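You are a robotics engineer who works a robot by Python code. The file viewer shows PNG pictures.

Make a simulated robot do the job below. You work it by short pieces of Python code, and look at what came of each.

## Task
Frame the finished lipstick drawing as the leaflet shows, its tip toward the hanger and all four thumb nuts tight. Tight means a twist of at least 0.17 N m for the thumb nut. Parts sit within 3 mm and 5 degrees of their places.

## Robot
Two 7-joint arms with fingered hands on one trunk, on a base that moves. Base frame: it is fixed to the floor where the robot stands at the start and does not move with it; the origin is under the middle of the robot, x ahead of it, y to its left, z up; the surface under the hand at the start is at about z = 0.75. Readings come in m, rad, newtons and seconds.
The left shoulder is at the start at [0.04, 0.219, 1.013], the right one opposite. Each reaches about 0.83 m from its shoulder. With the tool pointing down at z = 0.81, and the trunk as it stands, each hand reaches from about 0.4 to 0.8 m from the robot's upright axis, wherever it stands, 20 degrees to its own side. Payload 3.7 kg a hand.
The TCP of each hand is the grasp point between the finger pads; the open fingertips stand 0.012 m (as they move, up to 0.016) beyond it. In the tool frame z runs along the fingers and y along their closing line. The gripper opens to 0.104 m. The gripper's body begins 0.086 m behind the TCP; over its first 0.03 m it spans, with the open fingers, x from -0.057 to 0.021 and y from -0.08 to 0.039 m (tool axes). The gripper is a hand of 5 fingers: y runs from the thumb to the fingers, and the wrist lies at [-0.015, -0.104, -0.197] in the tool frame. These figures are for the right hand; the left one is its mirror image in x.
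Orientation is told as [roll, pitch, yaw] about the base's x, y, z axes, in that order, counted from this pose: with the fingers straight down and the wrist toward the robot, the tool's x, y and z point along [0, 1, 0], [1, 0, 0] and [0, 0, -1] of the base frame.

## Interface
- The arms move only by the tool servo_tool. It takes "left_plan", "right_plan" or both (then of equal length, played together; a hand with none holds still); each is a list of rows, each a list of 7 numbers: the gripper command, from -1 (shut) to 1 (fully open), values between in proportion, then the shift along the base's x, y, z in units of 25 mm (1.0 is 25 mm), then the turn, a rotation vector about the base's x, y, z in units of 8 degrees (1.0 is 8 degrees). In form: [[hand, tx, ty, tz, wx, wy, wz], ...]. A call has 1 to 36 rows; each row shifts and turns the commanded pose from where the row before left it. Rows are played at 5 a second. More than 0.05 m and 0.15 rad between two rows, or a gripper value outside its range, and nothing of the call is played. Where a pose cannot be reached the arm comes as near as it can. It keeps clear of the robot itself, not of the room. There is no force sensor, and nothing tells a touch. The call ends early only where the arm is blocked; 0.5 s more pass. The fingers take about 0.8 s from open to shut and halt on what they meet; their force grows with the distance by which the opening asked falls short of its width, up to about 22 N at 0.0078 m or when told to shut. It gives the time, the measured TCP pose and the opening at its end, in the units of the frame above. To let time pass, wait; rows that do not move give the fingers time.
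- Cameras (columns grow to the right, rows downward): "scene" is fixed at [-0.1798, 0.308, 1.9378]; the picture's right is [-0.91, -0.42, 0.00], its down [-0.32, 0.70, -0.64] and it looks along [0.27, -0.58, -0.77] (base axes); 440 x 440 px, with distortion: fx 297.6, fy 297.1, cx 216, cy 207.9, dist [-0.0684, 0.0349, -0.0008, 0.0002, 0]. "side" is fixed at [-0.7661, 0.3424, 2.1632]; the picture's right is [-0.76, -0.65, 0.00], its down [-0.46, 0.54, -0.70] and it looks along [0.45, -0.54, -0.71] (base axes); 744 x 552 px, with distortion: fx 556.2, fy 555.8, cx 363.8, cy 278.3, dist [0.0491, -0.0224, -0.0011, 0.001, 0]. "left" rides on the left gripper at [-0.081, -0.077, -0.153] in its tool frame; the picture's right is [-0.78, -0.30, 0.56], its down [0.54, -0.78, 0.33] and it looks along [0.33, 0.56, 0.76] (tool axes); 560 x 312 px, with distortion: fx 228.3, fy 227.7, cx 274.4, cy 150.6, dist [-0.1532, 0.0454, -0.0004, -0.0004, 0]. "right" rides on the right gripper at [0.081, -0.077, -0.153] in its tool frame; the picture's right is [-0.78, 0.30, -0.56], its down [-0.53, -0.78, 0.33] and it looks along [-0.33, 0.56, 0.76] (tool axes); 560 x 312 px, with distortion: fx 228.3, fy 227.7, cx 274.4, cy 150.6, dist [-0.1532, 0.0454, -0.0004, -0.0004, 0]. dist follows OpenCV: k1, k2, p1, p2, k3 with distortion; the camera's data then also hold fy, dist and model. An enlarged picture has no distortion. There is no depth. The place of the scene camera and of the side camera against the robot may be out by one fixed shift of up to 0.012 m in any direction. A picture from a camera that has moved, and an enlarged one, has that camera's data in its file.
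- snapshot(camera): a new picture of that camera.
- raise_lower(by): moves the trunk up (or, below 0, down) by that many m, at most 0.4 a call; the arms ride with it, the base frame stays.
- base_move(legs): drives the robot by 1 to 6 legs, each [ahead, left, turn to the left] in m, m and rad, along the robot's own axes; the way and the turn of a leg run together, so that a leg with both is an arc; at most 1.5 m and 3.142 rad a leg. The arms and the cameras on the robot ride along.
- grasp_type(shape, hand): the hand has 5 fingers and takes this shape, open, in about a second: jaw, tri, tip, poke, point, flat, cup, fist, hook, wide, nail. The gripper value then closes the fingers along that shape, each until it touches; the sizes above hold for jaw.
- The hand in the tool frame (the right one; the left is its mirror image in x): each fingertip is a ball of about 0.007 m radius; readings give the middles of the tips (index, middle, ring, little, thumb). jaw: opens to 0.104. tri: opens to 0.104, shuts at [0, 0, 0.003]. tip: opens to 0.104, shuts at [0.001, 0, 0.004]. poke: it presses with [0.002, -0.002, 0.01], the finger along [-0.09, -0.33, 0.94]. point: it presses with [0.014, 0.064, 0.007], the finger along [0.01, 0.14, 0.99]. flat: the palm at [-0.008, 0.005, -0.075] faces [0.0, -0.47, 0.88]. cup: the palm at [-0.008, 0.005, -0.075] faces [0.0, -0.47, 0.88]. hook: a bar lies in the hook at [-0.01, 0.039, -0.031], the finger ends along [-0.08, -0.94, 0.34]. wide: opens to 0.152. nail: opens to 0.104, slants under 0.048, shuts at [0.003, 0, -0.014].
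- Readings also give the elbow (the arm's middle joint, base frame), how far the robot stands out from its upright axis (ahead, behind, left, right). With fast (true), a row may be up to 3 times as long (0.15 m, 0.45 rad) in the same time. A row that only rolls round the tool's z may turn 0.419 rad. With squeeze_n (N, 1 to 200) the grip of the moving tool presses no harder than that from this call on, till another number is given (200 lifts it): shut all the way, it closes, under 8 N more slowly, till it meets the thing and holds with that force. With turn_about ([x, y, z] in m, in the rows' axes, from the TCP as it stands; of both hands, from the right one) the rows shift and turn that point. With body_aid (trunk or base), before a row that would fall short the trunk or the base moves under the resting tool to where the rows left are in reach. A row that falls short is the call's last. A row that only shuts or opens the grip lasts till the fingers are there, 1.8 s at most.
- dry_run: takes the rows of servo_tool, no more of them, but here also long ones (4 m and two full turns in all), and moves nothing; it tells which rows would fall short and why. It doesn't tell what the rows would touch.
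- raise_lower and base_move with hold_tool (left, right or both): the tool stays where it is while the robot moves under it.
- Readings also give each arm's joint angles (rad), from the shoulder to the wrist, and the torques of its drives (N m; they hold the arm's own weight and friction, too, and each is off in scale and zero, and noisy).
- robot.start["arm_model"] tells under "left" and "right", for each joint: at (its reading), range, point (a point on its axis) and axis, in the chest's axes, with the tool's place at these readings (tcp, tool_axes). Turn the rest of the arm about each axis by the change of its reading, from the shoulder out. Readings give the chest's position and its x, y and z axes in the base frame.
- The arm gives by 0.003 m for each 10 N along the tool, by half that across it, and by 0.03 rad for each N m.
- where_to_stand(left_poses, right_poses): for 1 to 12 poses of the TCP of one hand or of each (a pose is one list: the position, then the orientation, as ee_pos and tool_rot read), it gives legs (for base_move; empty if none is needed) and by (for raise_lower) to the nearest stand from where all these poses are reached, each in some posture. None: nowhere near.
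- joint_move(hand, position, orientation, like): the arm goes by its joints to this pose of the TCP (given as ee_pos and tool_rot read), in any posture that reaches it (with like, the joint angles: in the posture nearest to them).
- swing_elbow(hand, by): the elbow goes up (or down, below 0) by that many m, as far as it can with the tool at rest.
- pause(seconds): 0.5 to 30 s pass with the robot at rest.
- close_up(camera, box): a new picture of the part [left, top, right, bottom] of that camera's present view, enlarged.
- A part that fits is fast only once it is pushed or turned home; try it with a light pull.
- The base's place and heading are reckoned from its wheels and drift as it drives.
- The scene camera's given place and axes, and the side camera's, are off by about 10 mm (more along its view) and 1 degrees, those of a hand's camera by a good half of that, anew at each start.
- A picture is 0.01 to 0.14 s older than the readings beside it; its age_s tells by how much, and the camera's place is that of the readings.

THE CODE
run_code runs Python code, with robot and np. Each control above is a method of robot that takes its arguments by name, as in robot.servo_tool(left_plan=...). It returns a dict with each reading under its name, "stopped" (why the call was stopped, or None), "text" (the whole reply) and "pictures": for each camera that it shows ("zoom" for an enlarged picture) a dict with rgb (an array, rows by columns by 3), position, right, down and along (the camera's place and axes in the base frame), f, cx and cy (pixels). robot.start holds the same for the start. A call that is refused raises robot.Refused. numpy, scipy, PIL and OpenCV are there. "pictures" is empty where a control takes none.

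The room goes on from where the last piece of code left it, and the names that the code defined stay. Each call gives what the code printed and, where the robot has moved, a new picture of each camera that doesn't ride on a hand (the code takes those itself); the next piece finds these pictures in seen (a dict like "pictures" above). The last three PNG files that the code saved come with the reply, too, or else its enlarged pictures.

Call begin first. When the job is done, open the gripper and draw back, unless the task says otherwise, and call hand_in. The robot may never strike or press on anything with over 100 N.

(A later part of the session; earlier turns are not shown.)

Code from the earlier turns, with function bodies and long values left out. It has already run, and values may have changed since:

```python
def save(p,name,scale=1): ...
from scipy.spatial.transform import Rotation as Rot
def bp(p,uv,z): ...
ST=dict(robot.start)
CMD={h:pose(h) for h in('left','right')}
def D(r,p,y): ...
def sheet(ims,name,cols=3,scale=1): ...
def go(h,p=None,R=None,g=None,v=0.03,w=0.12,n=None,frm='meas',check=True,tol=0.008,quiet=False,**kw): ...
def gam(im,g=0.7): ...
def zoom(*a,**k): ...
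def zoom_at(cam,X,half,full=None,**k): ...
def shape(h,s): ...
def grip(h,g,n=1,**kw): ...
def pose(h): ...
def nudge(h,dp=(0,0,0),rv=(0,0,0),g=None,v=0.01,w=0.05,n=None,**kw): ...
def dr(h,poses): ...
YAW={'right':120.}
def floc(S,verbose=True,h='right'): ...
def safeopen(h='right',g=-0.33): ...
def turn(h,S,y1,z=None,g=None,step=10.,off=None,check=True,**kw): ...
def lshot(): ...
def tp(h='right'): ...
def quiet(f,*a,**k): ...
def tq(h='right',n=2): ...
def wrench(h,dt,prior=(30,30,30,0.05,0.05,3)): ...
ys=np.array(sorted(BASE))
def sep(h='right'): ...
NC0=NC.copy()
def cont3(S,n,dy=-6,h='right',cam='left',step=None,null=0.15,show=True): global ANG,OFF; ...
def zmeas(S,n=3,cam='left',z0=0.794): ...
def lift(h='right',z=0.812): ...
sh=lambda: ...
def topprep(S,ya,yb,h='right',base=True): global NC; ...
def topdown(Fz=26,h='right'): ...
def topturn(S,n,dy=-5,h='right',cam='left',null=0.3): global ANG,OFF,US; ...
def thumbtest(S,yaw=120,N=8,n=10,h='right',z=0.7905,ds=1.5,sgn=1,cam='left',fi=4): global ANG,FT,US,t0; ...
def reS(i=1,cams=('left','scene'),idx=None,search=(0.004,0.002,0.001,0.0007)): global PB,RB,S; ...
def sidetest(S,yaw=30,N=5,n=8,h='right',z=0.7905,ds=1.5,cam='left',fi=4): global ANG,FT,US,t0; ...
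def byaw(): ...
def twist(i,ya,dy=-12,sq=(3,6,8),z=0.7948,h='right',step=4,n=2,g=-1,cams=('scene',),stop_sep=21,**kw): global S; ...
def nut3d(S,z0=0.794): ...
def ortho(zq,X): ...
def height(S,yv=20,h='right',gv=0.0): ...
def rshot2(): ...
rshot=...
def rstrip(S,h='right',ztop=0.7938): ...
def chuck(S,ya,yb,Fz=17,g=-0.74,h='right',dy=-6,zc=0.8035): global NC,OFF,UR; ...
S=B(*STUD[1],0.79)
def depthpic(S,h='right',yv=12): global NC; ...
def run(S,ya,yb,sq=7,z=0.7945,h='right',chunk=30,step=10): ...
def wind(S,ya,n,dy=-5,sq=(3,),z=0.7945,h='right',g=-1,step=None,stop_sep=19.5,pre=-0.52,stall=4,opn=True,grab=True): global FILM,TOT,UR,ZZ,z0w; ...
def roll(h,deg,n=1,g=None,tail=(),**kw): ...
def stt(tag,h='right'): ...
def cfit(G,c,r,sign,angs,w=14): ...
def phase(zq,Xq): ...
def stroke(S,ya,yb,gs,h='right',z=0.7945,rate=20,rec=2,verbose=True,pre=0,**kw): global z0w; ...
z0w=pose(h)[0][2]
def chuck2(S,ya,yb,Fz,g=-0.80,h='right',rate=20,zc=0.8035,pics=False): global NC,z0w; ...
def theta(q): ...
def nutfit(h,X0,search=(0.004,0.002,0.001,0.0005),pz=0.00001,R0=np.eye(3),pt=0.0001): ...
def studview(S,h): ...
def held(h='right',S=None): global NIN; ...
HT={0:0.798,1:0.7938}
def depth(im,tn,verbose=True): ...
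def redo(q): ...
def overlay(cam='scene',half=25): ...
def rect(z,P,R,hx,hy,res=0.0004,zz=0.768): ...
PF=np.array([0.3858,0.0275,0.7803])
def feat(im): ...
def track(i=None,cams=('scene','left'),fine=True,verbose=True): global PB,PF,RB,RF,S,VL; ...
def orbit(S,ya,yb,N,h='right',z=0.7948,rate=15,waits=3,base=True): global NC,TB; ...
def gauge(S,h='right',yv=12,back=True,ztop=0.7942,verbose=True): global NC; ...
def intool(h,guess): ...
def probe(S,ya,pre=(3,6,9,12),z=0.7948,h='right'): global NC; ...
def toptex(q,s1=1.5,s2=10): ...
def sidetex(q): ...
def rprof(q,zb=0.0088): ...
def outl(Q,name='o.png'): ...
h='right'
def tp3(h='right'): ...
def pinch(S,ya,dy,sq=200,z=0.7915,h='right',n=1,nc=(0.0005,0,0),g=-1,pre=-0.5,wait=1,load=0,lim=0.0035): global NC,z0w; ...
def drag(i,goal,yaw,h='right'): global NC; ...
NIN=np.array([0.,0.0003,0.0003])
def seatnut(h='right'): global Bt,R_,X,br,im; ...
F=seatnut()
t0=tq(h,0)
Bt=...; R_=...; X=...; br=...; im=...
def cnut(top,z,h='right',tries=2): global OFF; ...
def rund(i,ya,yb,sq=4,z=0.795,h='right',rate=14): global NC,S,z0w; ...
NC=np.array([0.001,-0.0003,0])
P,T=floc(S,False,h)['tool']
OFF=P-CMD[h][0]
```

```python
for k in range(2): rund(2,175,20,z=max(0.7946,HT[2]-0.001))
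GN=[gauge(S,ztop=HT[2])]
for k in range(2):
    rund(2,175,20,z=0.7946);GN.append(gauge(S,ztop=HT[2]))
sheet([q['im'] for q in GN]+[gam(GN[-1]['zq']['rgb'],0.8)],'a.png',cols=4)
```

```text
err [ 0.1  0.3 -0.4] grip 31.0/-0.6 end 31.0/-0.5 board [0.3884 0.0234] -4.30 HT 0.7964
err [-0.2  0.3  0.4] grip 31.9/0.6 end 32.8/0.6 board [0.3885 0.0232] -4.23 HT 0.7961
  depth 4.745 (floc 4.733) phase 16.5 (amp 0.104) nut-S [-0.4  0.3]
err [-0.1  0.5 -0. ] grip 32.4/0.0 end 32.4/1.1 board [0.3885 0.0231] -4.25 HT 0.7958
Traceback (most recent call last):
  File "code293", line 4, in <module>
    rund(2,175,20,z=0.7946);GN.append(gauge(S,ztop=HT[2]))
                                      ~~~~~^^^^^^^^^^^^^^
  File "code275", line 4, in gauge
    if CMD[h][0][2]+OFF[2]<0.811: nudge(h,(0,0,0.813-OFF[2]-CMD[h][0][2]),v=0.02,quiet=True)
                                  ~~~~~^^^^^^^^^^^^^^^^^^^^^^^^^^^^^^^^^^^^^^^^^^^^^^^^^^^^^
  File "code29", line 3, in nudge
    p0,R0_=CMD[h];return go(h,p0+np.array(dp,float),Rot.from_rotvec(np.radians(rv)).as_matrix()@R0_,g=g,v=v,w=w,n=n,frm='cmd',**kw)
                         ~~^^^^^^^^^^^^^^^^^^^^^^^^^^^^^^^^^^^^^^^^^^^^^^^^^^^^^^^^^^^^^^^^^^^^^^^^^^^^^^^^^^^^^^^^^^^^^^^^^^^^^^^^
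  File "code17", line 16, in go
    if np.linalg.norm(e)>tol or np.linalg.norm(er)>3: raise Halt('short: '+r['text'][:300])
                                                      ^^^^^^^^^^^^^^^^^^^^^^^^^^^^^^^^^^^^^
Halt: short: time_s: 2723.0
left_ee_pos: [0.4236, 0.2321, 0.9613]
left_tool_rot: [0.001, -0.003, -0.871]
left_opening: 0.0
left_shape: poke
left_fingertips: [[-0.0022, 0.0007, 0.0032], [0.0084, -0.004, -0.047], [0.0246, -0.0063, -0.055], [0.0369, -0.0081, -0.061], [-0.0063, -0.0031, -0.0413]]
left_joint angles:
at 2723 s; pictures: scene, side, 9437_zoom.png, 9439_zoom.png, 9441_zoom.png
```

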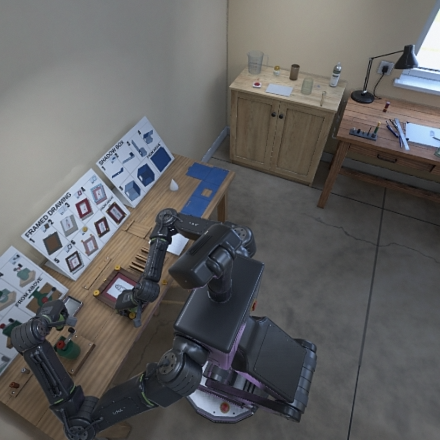

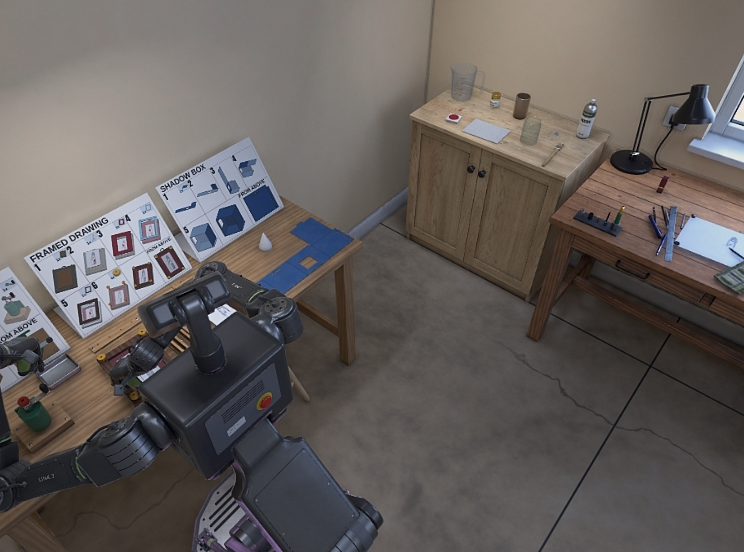

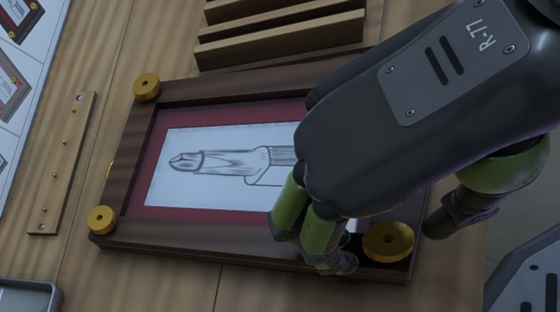

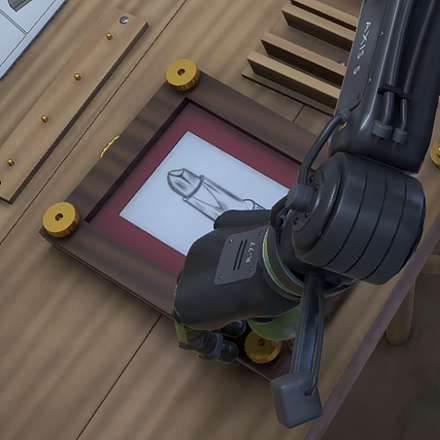

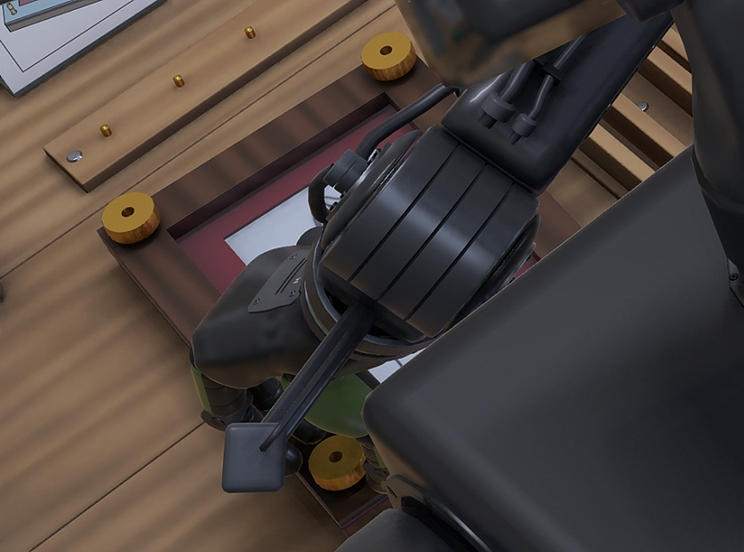

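```python
print(ST['text'][-900:]);print('err',((pose(h)[0]-CMD[h][0])*1000).round(1),np.degrees(Rot.from_matrix(pose(h)[1]@CMD[h][1].T).as_rotvec()).round(1),'OFF',OFF*1000)
P,T=floc(S,True,h)['tool'];print(P-S)
```

```text
813, 1.325, -1.745, -0.178]
left_joint torques: [13.7, 4.38, 3.83, 3.04, 0.09, 0.68, 0.22]
left_elbow: [0.185, 0.4245, 0.9513]
right_ee_pos: [0.3031, 0.0897, 0.8129]
right_tool_rot: [-0.006, -0.002, 0.34]
right_opening: 0.032
right_shape: tri
right_fingertips: [[0.0091, 0.0231, 0.0036], [-0.0085, 0.0226, 0.0039], [-0.025, -0.008, -0.0558], [-0.0364, -0.0075, -0.0624], [0.0005, -0.0242, 0.0028]]
right_joint angles: [1.342, 0.134, -1.616, 2.051, 0.682, -1.609, 1.553]
right_joint torques: [12.98, -1.05, 5.99, 1.56, -0.59, -0.09, -0.2]
right_elbow: [0.286, -0.2391, 1.0061]
right joints allow a turn about the tool's z of: [1.745, -4.189]
trunk travel left (down, up): [-0.314, 0.157]
robot x, y, heading: [-0.0585, 0.0036, 0.004]
stands out: [0.547, 0.392, 0.504, 0.303]
chest position: [-0.0589, 0.0015, 1.0765]
chest axes: [[1.0, 0.0035, -0.0017], [-0.0035, 1.0, -0.0014], [0.0017, 0.0015, 1.0]]
err [ 1.6 -8.5  1.2] [-0.3 -0.2 -0.3] OFF [-0.6731 -3.4016  1.2629]
 floc tool [0.3003 0.092  0.8122] minus cmd mm [ 1.5 -7.3  0.5] rot [-0.02 -0.01  0.02]
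[ 0.0021 -0.0037  0.0222]
at 2723 s; pictures: 9445_zoom.png, 9446_zoom.png, 9447_zoom.png
```

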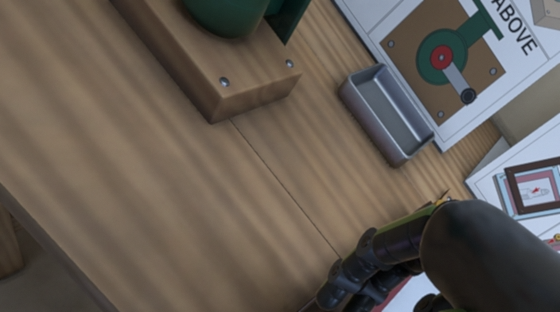

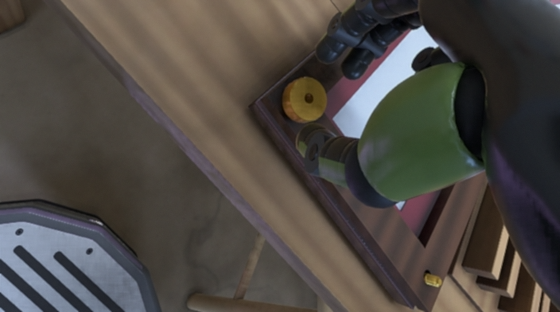

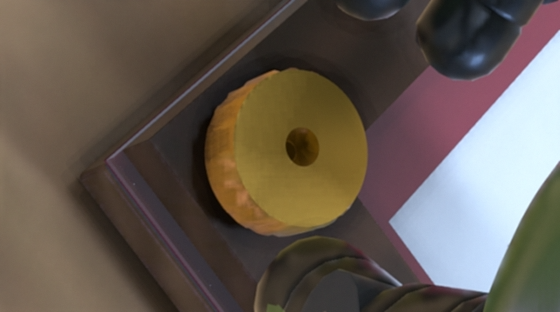

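```python
def sync(h='right'):
    global OFF
    P,T=floc(S,False,h)['tool'];CMD[h]=(pose(h)[0],CMD[h][1]);OFF=P-CMD[h][0]
sync();print(OFF*1000)
GN.append(gauge(S,ztop=0.7946));HT[2]=0.7901+GN[-1]['d']/1000
for k in range(2):
    sync();rund(2,175,20,z=0.7944);sync();GN.append(gauge(S,ztop=0.7943));HT[2]=0.7901+GN[-1]['d']/1000
    if GN[-1]['d']<4.2: break
sheet([q['im'] for q in GN]+[gam(GN[-1]['zq']['rgb'],0.8)],'a.png',cols=5);outl(GN)
```

```text
[-0.1171  1.1999 -0.7155]
  depth 4.400 (floc 4.389) phase 1.1 (amp 0.079) nut-S [-0.5  0.1]
err [-0.7 -0.6  0.5] grip 30.7/0.5 end 31.0/1.5 board [0.3884 0.022 ] -3.79 HT 0.7942
  depth 4.245 (floc 4.236) phase 6.4 (amp 0.115) nut-S [0.1 0.1]
err [ 0.3 -1.5  0.1] grip 28.3/-0.1 end 30.9/-0.1 board [0.3884 0.022 ] -3.73 HT 0.7942
  depth 4.227 (floc 4.215) phase 3.8 (amp 0.127) nut-S [0.2 1.7]
at 2756 s; pictures: scene, side, o.png
```

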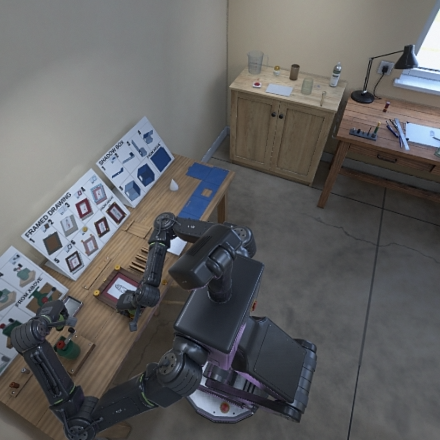

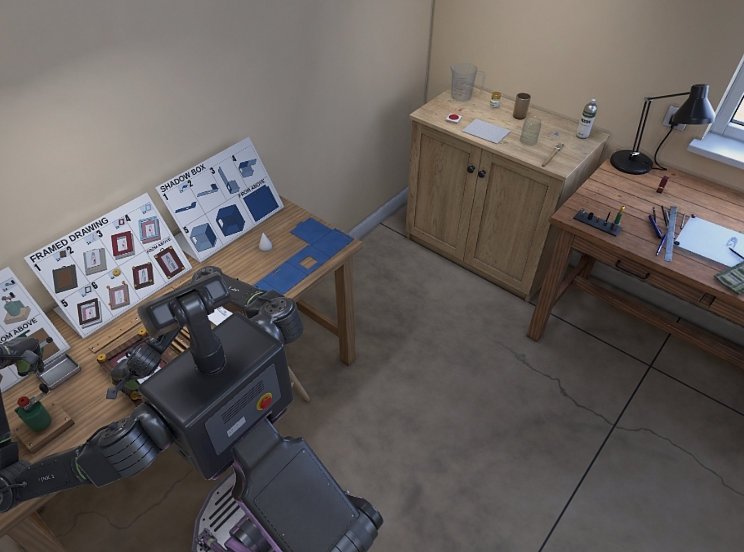

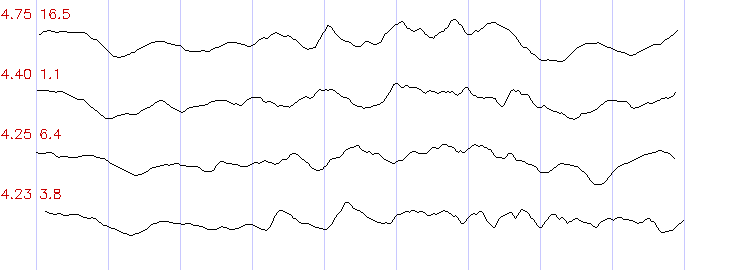

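```python
sync();go(h,[0.33,-0.06,0.86],D(0,0,60),frm='cmd',v=0.04,w=0.14);YAW[h]=60
go('left',[0.34,0.19,0.88],D(0,0,-50),frm='cmd',v=0.04)
shape(h,'nail');F=[]
for g in (-0.2,-0.36,-0.56):
    grip(h,g,squeeze_n=5);X0=pose(h)[0];F+=[gam(zoom_at('left',X0[None],47)['rgb'],0.6),rshot()]
sheet(F,'a.png',cols=2);grip(h,-0.36)
def Rax(z,y):
    z=np.array(z,float);z/=np.linalg.norm(z);y=np.array(y,float);y=y-z*(y@z);y/=np.linalg.norm(y);return np.c_[np.cross(y,z),y,z]
HP=np.array([0.40,0.0,0.89])
for nm,Rr,Rl in (('A',Rax([0,1,0],[1,0,0]),Rax([0,-1,0],[0,0,-1])),('B',Rax([0,1,0],[0,0,-1]),Rax([0,-1,0],[1,0,0])),('C',Rax([0,1,0],[1,0,-1]),Rax([0,-1,0],[1,0,1])),('D',Rax([0,1,0],[1,0,1]),Rax([0,-1,0],[1,0,-1]))):
    print(nm);dr('right',[(HP-[0,0.03,0],Rr)]);dr('left',[(HP+[0,0.03,0],Rl)])
```

```text
right at [ 0.3309 -0.0607  0.8613] err mm [ 0.9 -0.7  1.3] deg [-0.02 -0.26 -0.44] open 0.0305 elbow [0.2068, -0.4405, 1.0608]
left at [0.3395 0.1871 0.8799] err mm [-0.5 -2.9 -0.1] deg [-0.06 -0.2   0.47] open 0.0 elbow [0.1195, 0.4396, 0.8979]
right open 0.042 [[0.0012, 0.0275, -0.0135], [-0.0088, -0.0045, -0.0467], [-0.0256, -0.0069, -0.0564], [-0.0371, -0.0087, -0.0619], [0.0001, -0.0286, -0.0149]]
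right open 0.0331 [[0.0021, 0.0234, -0.0135], [-0.0088, -0.0045, -0.0467], [-0.0246, -0.0069, -0.0545], [-0.0355, -0.0084, -0.0621], [0.0017, -0.0249, -0.0149]]
right open 0.0236 [[0.0025, 0.0185, -0.0136], [-0.0088, -0.0045, -0.0467], [-0.0246, -0.0069, -0.0545], [-0.0363, -0.0074, -0.0609], [0.0019, -0.0199, -0.0161]]
right open 0.0334 [[0.0023, 0.024, -0.014], [-0.0088, -0.0045, -0.0467], [-0.0246, -0.0069, -0.0545], [-0.0363, -0.0074, -0.0609], [0.0007, -0.0241, -0.0146]]
A
10 every row is in reach
right fingertips at the last pose, as now bent (base frame): [[0.425, -0.048, 0.891], [0.397, -0.081, 0.88], [0.394, -0.089, 0.864], [0.393, -0.095, 0.853], [0.377, -0.048, 0.89]]
14 every row is in reach
left fingertips at the last pose, as now bent (base frame): [[0.406, 0.028, 0.888], [0.395, 0.078, 0.893], [0.379, 0.087, 0.896], [0.367, 0.093, 0.897], [0.41, 0.072, 0.892]]
B
14 every row is in reach
right fingertips at the last pose, as now bent (base frame): [[0.403, -0.048, 0.866], [0.391, -0.081, 0.894], [0.375, -0.088, 0.897], [0.364, -0.094, 0.898], [0.402, -0.049, 0.914]]
9 every row is in reach
left fingertips at the last pose, as now bent (base frame): [[0.404, 0.028, 0.891], [0.399, 0.078, 0.88], [0.396, 0.086, 0.864], [0.395, 0.092, 0.852], [0.4, 0.072, 0.895]]
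C
12 every row is in reach
right fingertips at the last pose, as now bent (base frame): [[0.42, -0.047, 0.873], [0.392, -0.08, 0.885], [0.379, -0.088, 0.876], [0.37, -0.094, 0.869], [0.385, -0.048, 0.907]]
8 every row is in reach
left fingertips at the last pose, as now bent (base frame): [[0.403, 0.028, 0.891], [0.407, 0.078, 0.88], [0.416, 0.086, 0.866], [0.424, 0.092, 0.857], [0.397, 0.072, 0.891]]
D
8 every row is in reach
right fingertips at the last pose, as now bent (base frame): [[0.416, -0.047, 0.907], [0.404, -0.08, 0.88], [0.413, -0.088, 0.866], [0.42, -0.094, 0.858], [0.383, -0.048, 0.873]]
11 every row is in reach
left fingertips at the last pose, as now bent (base frame): [[0.405, 0.028, 0.89], [0.394, 0.078, 0.886], [0.38, 0.086, 0.877], [0.371, 0.092, 0.869], [0.405, 0.072, 0.896]]
at 2765 s; pictures: scene, side, a.png
```

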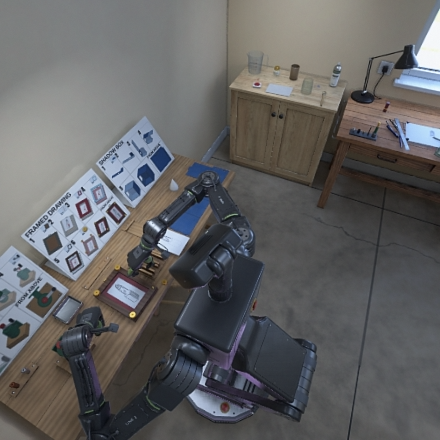

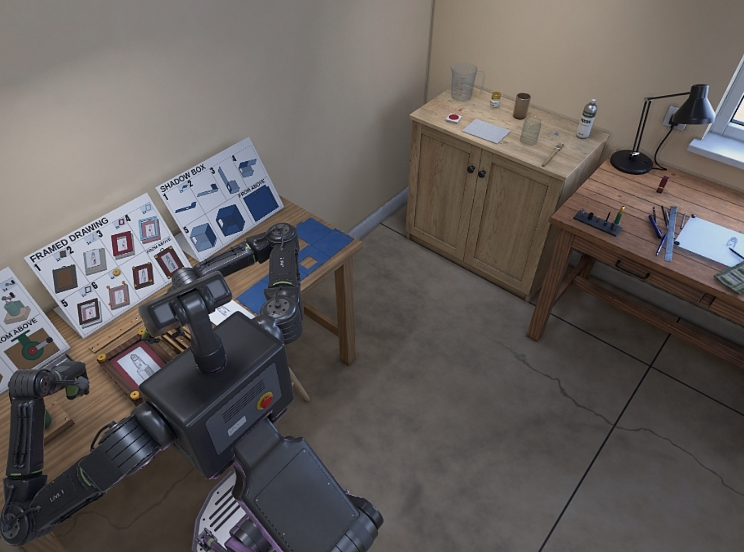

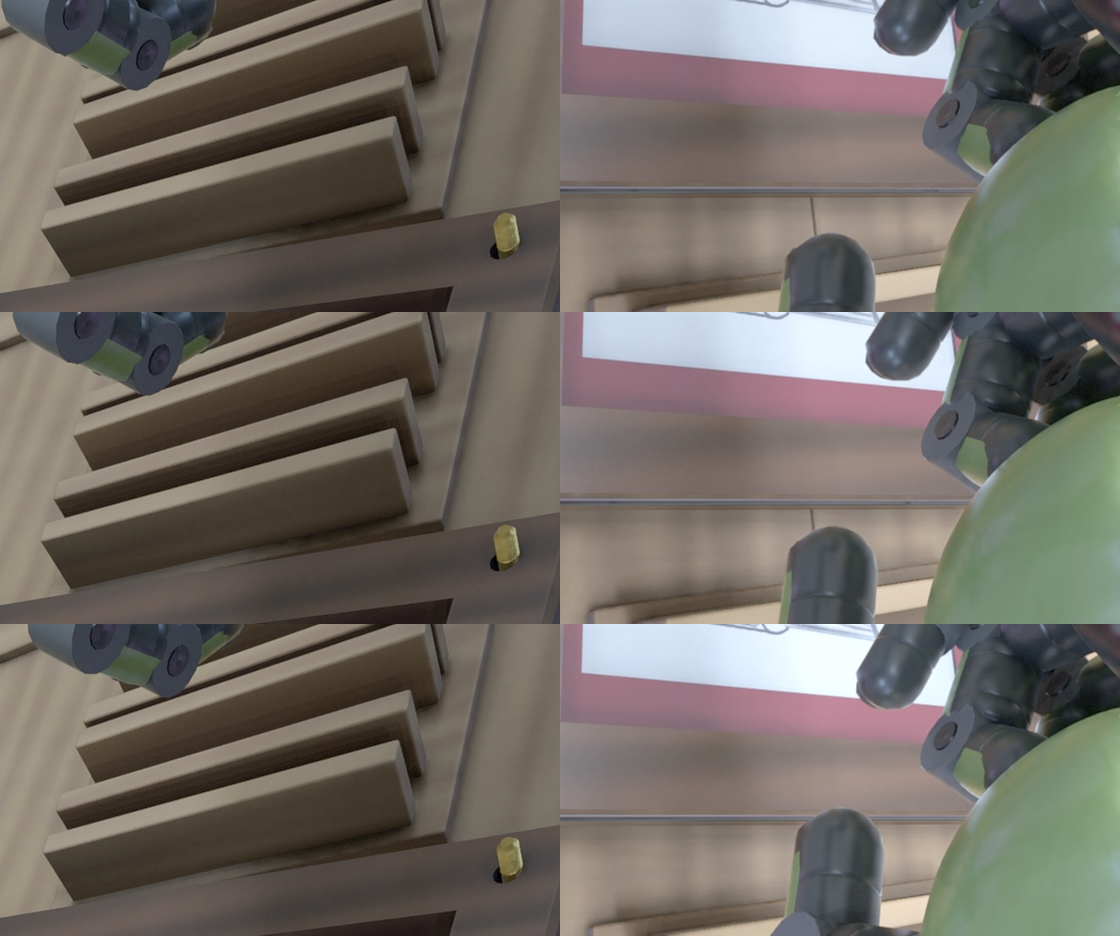

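```python
N2=np.array([0.2696,-0.0918,0.759]);NCn=np.array([0.0017,-0.0003,0]);R1=D(0,0,35);YAW[h]=35
dr(h,[(np.r_[N2[:2],0.80],R1),(np.r_[N2[:2],0.742],R1)])
go(h,np.r_[N2[:2],0.80]-R1@NCn,R1,frm='cmd',v=0.03,g=-0.33)
go(h,np.r_[N2[:2],0.772]-R1@NCn,R1,frm='cmd',v=0.015)
X,R_,P,T,im=nutfit(h,N2);print('nut',X,'tool',P,'in tool',(T.T@(X-P)*1000).round(1));F=[im]
nudge(h,np.r_[(X-T@NCn-P)[:2],0.758-P[2]],quiet=True);X,R_,P,T,im=nutfit(h,X);print('nut',X,'tool',P,'in tool',(T.T@(X-P)*1000).round(1));F.append(im)
F+=[gam(zoom_at('left',np.array([[0.285,-0.08,0.775]]),47)['rgb'],0.6),gam(zoom_at('scene',np.array([[0.285,-0.08,0.775]]),37)['rgb'],0.7)]
sheet(F,'a.png',cols=2,scale=1.3)
```

```text
5 every row is in reach
right fingertips at the last pose, as now bent (base frame): [[0.289, -0.079, 0.755], [0.272, -0.104, 0.788], [0.279, -0.119, 0.796], [0.284, -0.129, 0.802], [0.25, -0.107, 0.756]]
right at [ 0.2709 -0.0948  0.7994] err mm [ 0.1 -1.8 -0.6] deg [ 0.21 -0.2  -0.65] open 0.0351 elbow [0.1822, -0.4595, 1.0169]
right at [ 0.2705 -0.0941  0.7711] err mm [-0.3 -1.1 -0.9] deg [ 0.01  0.08 -0.36] open 0.0351 elbow [0.1756, -0.4577, 0.9981]
nut [ 0.2691 -0.0945  0.759 ] tool [ 0.2702 -0.094   0.7723] in tool [ 0.2 -1.2 13.3]
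nut [ 0.2676 -0.0953  0.759 ] tool [ 0.2696 -0.0946  0.759 ] in tool [ 0.6 -2.  -0. ]
at 2768 s; pictures: scene, side, a.png
```

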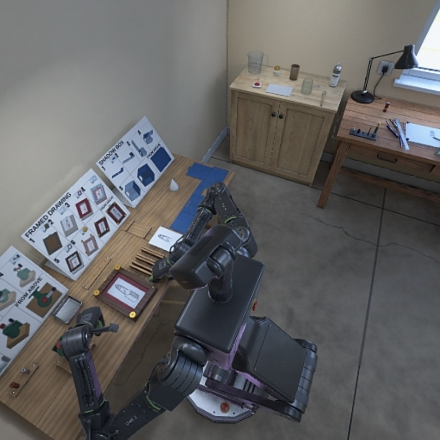

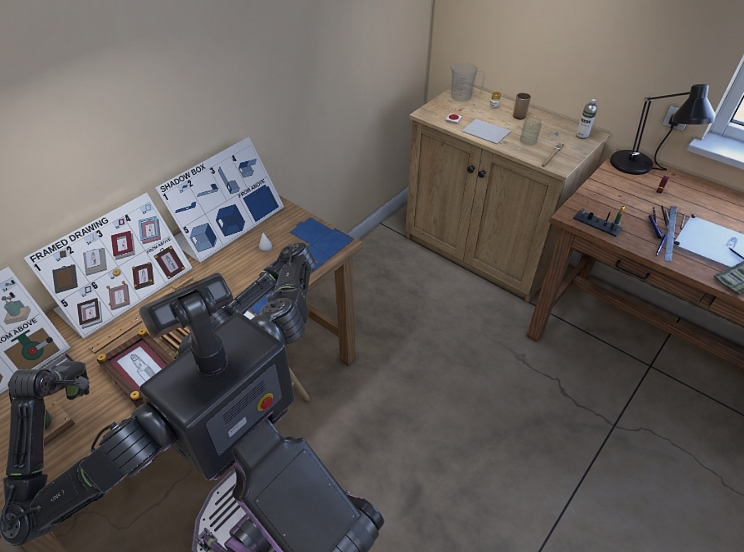

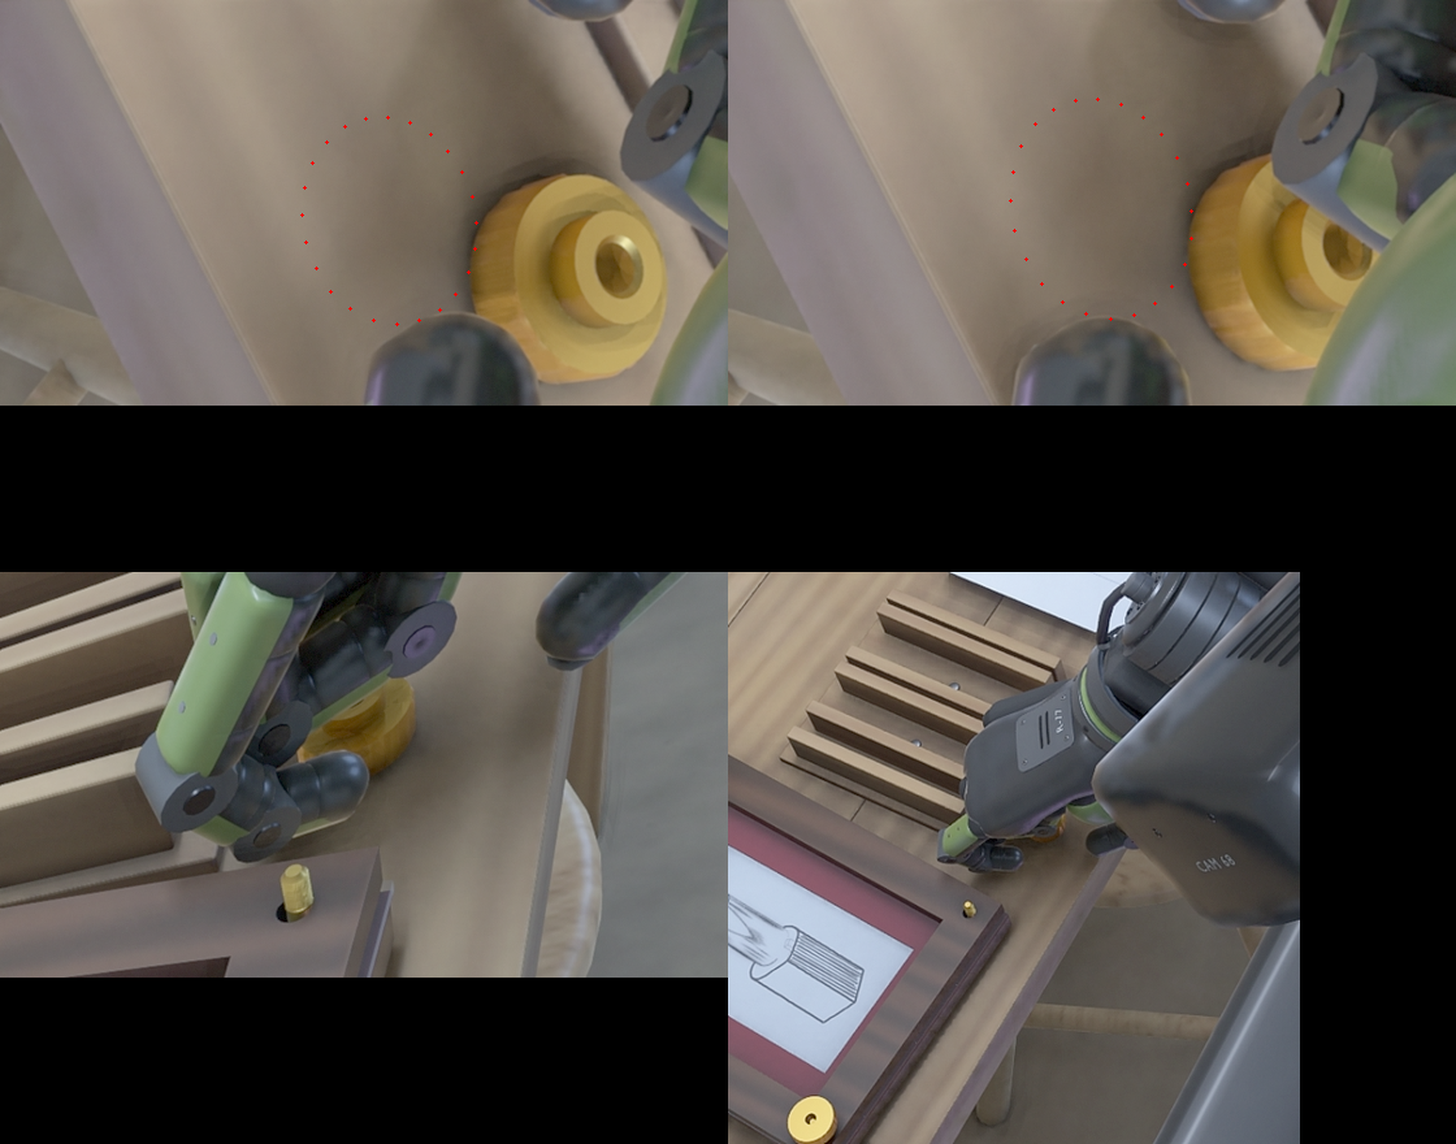

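```python
nudge(h,(0,0,0.03),v=0.015,quiet=True)
go(h,[0.295,-0.135,0.795],R1,frm='cmd',v=0.02)
w=floc(np.array([0.285,-0.116,0.757]),False,h);zq=w['zz'][3];c=np.asarray(zq['rgb']).astype(float);m=(c[...,1]>1.7*c[...,2])&(c[...,0]>90)
ys,xs=np.nonzero(m);print(len(xs),xs.mean(),ys.mean());G0=bp(zq,np.array([[xs.mean(),ys.mean()]]),0.757);G0=np.ravel(G0);print(G0)
X,R_,P,T,im=nutfit(h,np.r_[G0[:2],0.759],search=(0.003,0.002,0.001,0.0005));print('nut',X,'tool',P);save({'rgb':im},'a.png',1.5)
```

```text
right at [ 0.2959 -0.1363  0.7963] err mm [ 0.9 -1.3  1.3] deg [ 0.05  0.03 -0.36] open 0.0351 elbow [0.1423, -0.4878, 1.032]
14600 305.23 122.35698630136986
Traceback (most recent call last):
  File "code298", line 4, in <module>
    ys,xs=np.nonzero(m);print(len(xs),xs.mean(),ys.mean());G0=bp(zq,np.array([[xs.mean(),ys.mean()]]),0.757);G0=np.ravel(G0);print(G0)
                                                              ~~^^^^^^^^^^^^^^^^^^^^^^^^^^^^^^^^^^^^^^^^^^^^
  File "code4", line 14, in bp
    o,v=ray(p,uv); return o+v*(z-o[2])/v[2]
        ~~~^^^^^^
  File "code4", line 11, in ray
    n=cv2.undistortPointsIter(np.array([[uv]],float),K_of(p),d,None,None,(cv2.TERM_CRITERIA_COUNT|cv2.TERM_CRITERIA_EPS,100,1e-10))[0,0]
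      ~~~~~~~~~~~~~~~~~~~~~~~^^^^^^^^^^^^^^^^^^^^^^^^^^^^^^^^^^^^^^^^^^^^^^^^^^^^^^^^^^^^^^^^^^^^^^^^^^^^^^^^^^^^^^^^^^^^^^^^^^^^^^
cv2.error: OpenCV(4.12.0) /io/opencv/modules/core/src/matrix_transform.cpp:181: error: (-215:Assertion failed) _src.dims() <= 2 && esz <= 32 in function 'transpose'
at 2769 s; pictures: scene, side, 9647_zoom.png, 9648_zoom.png, 9649_zoom.png
```

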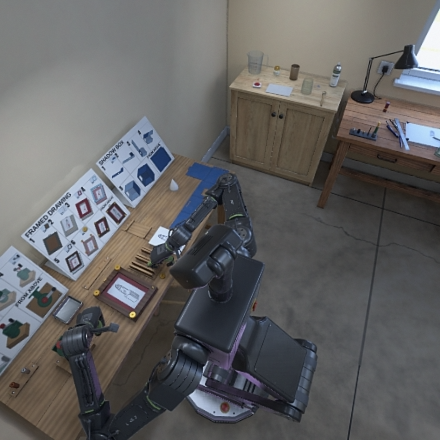

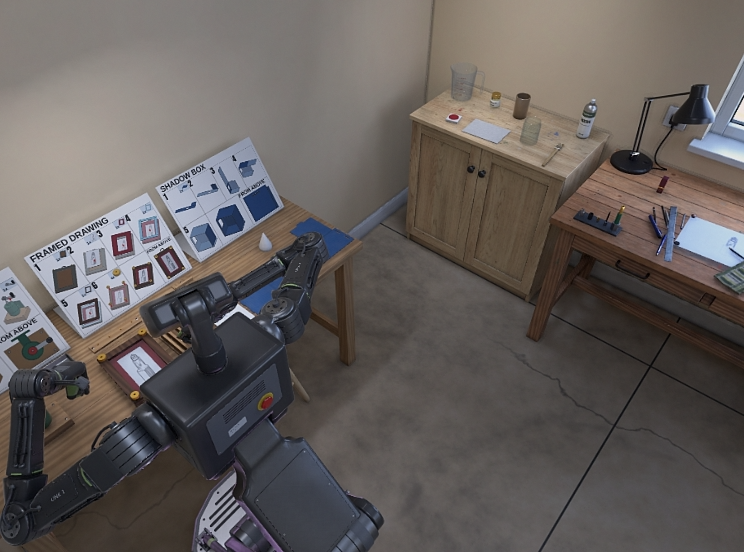

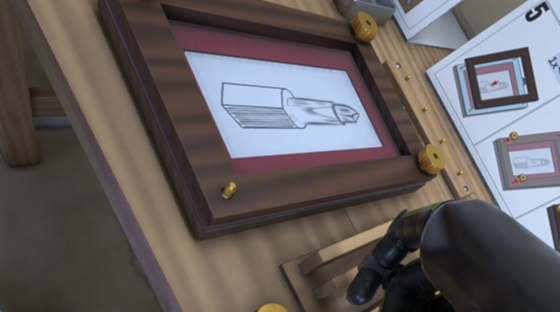

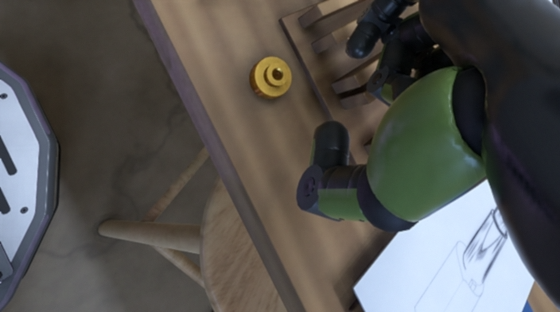

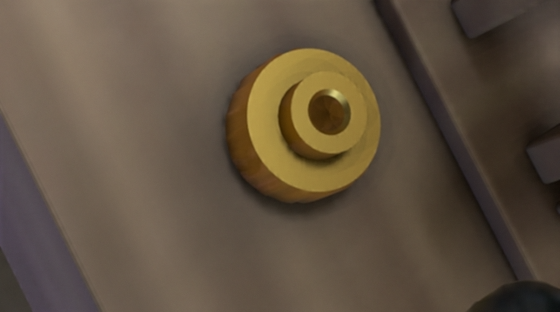

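```python
G0=np.ravel(bp(zq,(314.,120.),0.759));print(G0)
X,R_,P,T,im=nutfit(h,np.r_[G0[:2],0.759],search=(0.002,0.001,0.0005));print('nut',X,'tool',P);N2=X.copy()
f=w['zz'][2];print('rack base corner',bp(f,(280.,18.),0.756),'rail ends',bp(f,(297.,18.),0.78),bp(f,(313.,42.),0.78),bp(f,(331.,82.),0.78))
save({'rgb':im},'a.png',1.5)
for y in (70,80,90): dr(h,[(np.r_[N2[:2],0.80],D(0,0,y)),(np.r_[N2[:2],0.743],D(0,0,y))])
```

```text
[ 0.29   -0.1129  0.759 ]
nut [ 0.2902 -0.1128  0.759 ] tool [ 0.2953 -0.135   0.7972]
rack base corner [ 0.3145 -0.0824  0.756 ] rail ends [ 0.3091 -0.0897  0.78  ] [ 0.3113 -0.1061  0.78  ] [ 0.3096 -0.1311  0.78  ]
6 every row is in reach
right fingertips at the last pose, as now bent (base frame): [[0.298, -0.089, 0.756], [0.298, -0.12, 0.789], [0.312, -0.128, 0.797], [0.322, -0.133, 0.803], [0.282, -0.136, 0.757]]
6 every row is in reach
right fingertips at the last pose, as now bent (base frame): [[0.294, -0.088, 0.756], [0.299, -0.118, 0.789], [0.314, -0.124, 0.797], [0.325, -0.127, 0.803], [0.286, -0.137, 0.757]]
7 every row is in reach
right fingertips at the last pose, as now bent (base frame): [[0.289, -0.088, 0.755], [0.3, -0.117, 0.788], [0.316, -0.12, 0.797], [0.327, -0.121, 0.803], [0.29, -0.138, 0.756]]
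at 2769 s; pictures: scene, side, a.png
```

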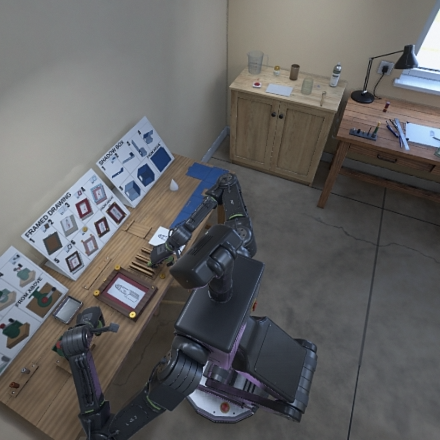

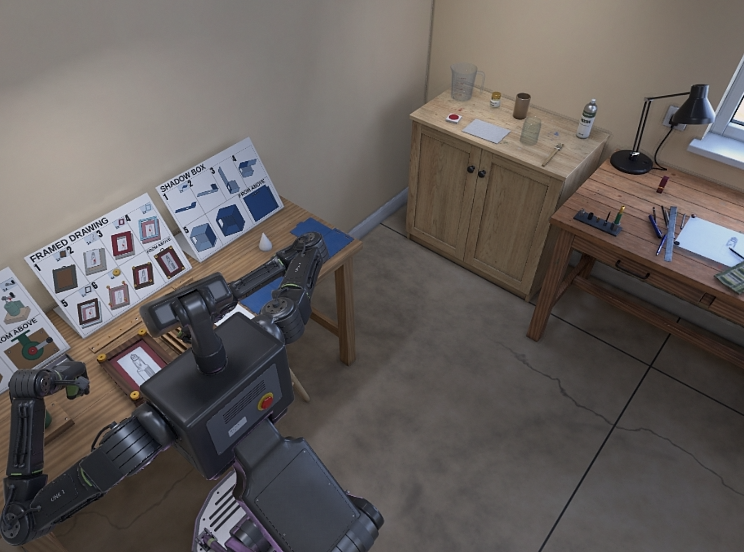

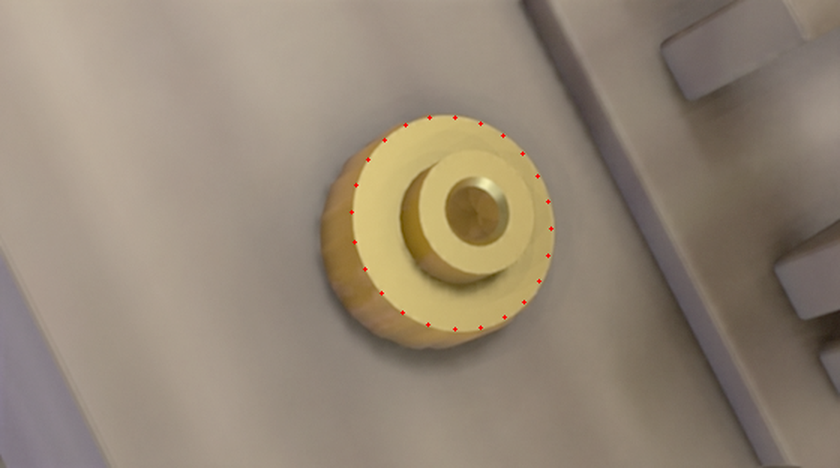

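```python
R1=D(0,0,100);YAW[h]=100
go(h,np.r_[N2[:2],0.797]-R1@NCn,R1,frm='cmd',v=0.02,w=0.14);go(h,np.r_[N2[:2],0.770]-R1@NCn,R1,frm='cmd',v=0.015)
X,R_,P,T,im=nutfit(h,N2,search=(0.002,0.001,0.0005));print('nut',X,'tool',P,'in tool',(T.T@(X-P)*1000).round(1));F=[im]
nudge(h,np.r_[(X-T@NCn-P)[:2],0.757-P[2]],quiet=True);t0=tq(h,1)
for z in (0.751,0.748):
    X,R_,P,T,im=nutfit(h,X,search=(0.002,0.001,0.0005));print('nut',X,'tool',P,'in tool',(T.T@(X-P)*1000).round(1))
    nudge(h,np.r_[0.7*(X-T@NCn-P)[:2],z-P[2]],quiet=True,v=0.005);w=wrench(h,tq(h,1)-t0)[0];print('  F',w[:3].round(1),tp(h)[::2])
    if np.abs(w[:3]).max()>2.5: break
X,R_,P,T,im=nutfit(h,X,search=(0.002,0.001,0.0005));print('nut',X,'tool',P,'in tool',(T.T@(X-P)*1000).round(1));F.append(im)
F+=[gam(zoom_at('left',np.array([[0.285,-0.08,0.775]]),47)['rgb'],0.6),gam(zoom('right',[150,100,400,300])['rgb'],0.7)]
sheet(F,'a.png',cols=2,scale=1.3)
```

```text
right at [ 0.293  -0.1124  0.7973] err mm [ 1.1 -0.2  0.3] deg [ 0.25 -0.07 -0.27] open 0.0351 elbow [0.1801, -0.4632, 1.0462]
right at [ 0.2926 -0.1133  0.7704] err mm [ 0.7 -1.1  0.4] deg [ 0.13 -0.09 -0.33] open 0.0351 elbow [0.1835, -0.4622, 1.0367]
nut [ 0.2902 -0.1142  0.759 ] tool [ 0.2915 -0.1127  0.77  ] in tool [ 1.6 -1.3 11. ]
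nut [ 0.2907 -0.1128  0.759 ] tool [ 0.2918 -0.1123  0.7589] in tool [ 1.1 -0.3 -0.1]
  F [-0.1  0.2 -0.3] [[2.2, 25.3, -14.3], [1.1, -24.8, -14.4]]
nut [ 0.2903 -0.1138  0.759 ] tool [ 0.2918 -0.1135  0.7501] in tool [ 1.5 -0.  -8.9]
  F [ 0.3 -0.3  0.3] [[2.2, 25.3, -14.3], [1.9, -25.0, -15.9]]
nut [ 0.2903 -0.1129  0.759 ] tool [ 0.2927 -0.1122  0.7477] in tool [  2.4  -0.3 -11.3]
at 2776 s; pictures: scene, side, a.png
```

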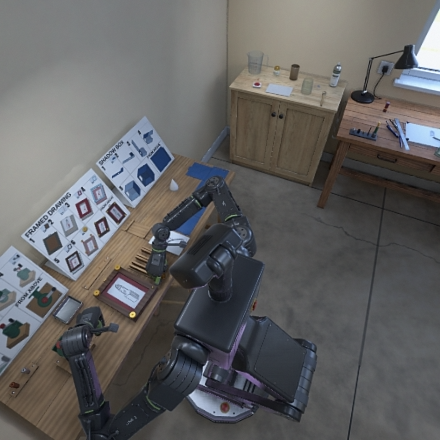

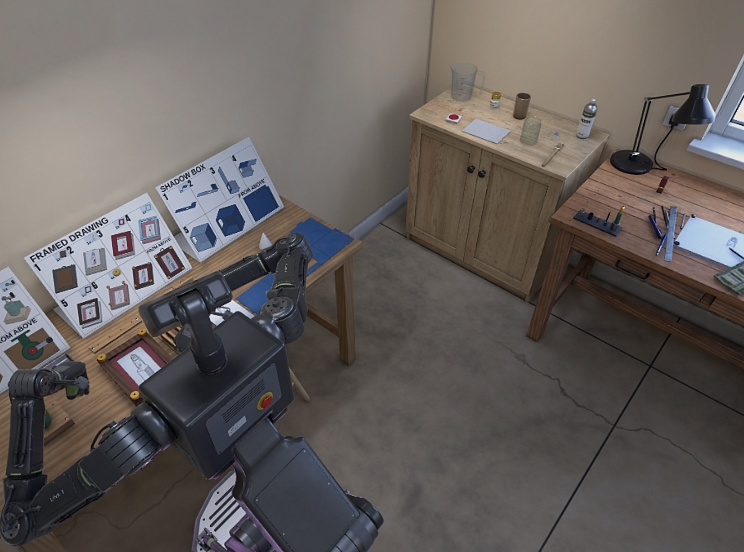

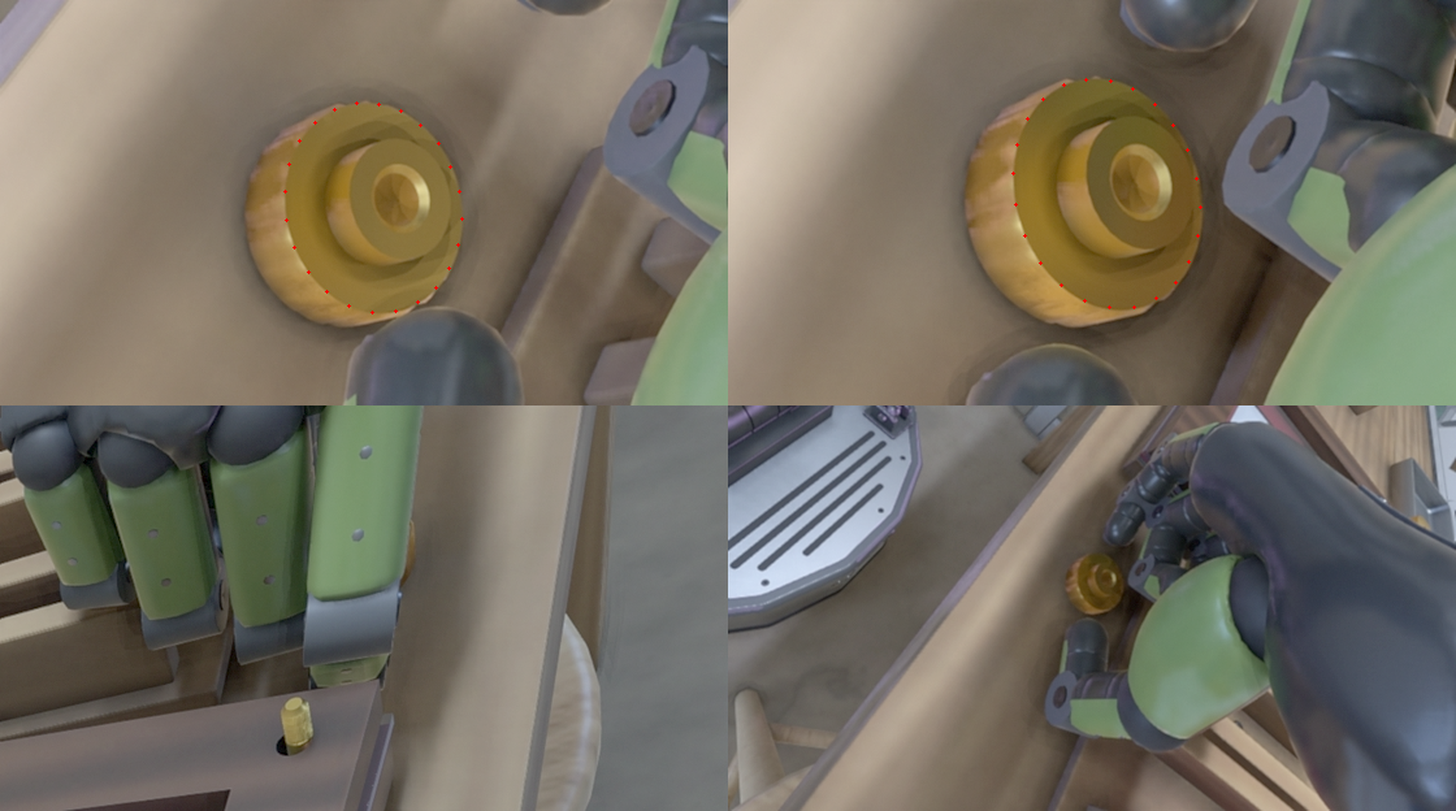

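```python
for i in range(6):
    nudge(h,np.r_[0.5*(X-T@NCn-P)[:2],-0.0015],quiet=True,v=0.005);w=wrench(h,tq(h,1)-t0)[0];X,R_,P,T,im=nutfit(h,X,search=(0.002,0.001,0.0005));print('z %.4f F'%P[2],w[:3].round(1),tp(h)[::2],(T.T@(X-P)*1000).round(1))
    if w[2]<-1.5: break
F=[im];quiet(grip,h,-1,n=2,squeeze_n=4);print('closed',tp(h)[::2],ST['right_opening']);RB2=[205,140,345,218];F.append(gam(zoom('right',RB2)['rgb'],0.6))
nudge(h,(0,0,0.009),v=0.004,quiet=True);print('lifted',tp(h)[::2],ST['right_opening']);F.append(gam(zoom('right',RB2)['rgb'],0.6));F.append(gam(zoom_at('scene',np.array([[0.285,-0.11,0.765]]),37)['rgb'],0.7)[60:380])
sheet(F,'a.png',cols=2,scale=1.3)
```

```text
z 0.7469 F [ 0.1 -0.  -0.3] [[2.2, 25.3, -14.3], [1.9, -25.0, -15.9]] [  0.7   3.2 -12. ]
z 0.7463 F [-0.7 -0.3 -1. ] [[2.2, 25.3, -14.3], [1.9, -25.0, -15.9]] [  0.5   2.7 -12.7]
z 0.7450 F [ 0.9 -1.  -6.1] [[2.2, 25.3, -14.3], [1.9, -25.0, -15.9]] [  2.3  -2.9 -14.1]
closed [[3.3, 15.7, -14.1], [1.5, -17.9, -15.1]] 0.0196
lifted [[3.6, 17.1, -13.2], [3.4, -17.8, -15.1]] 0.0189
at 2782 s; pictures: scene, side, a.png
```

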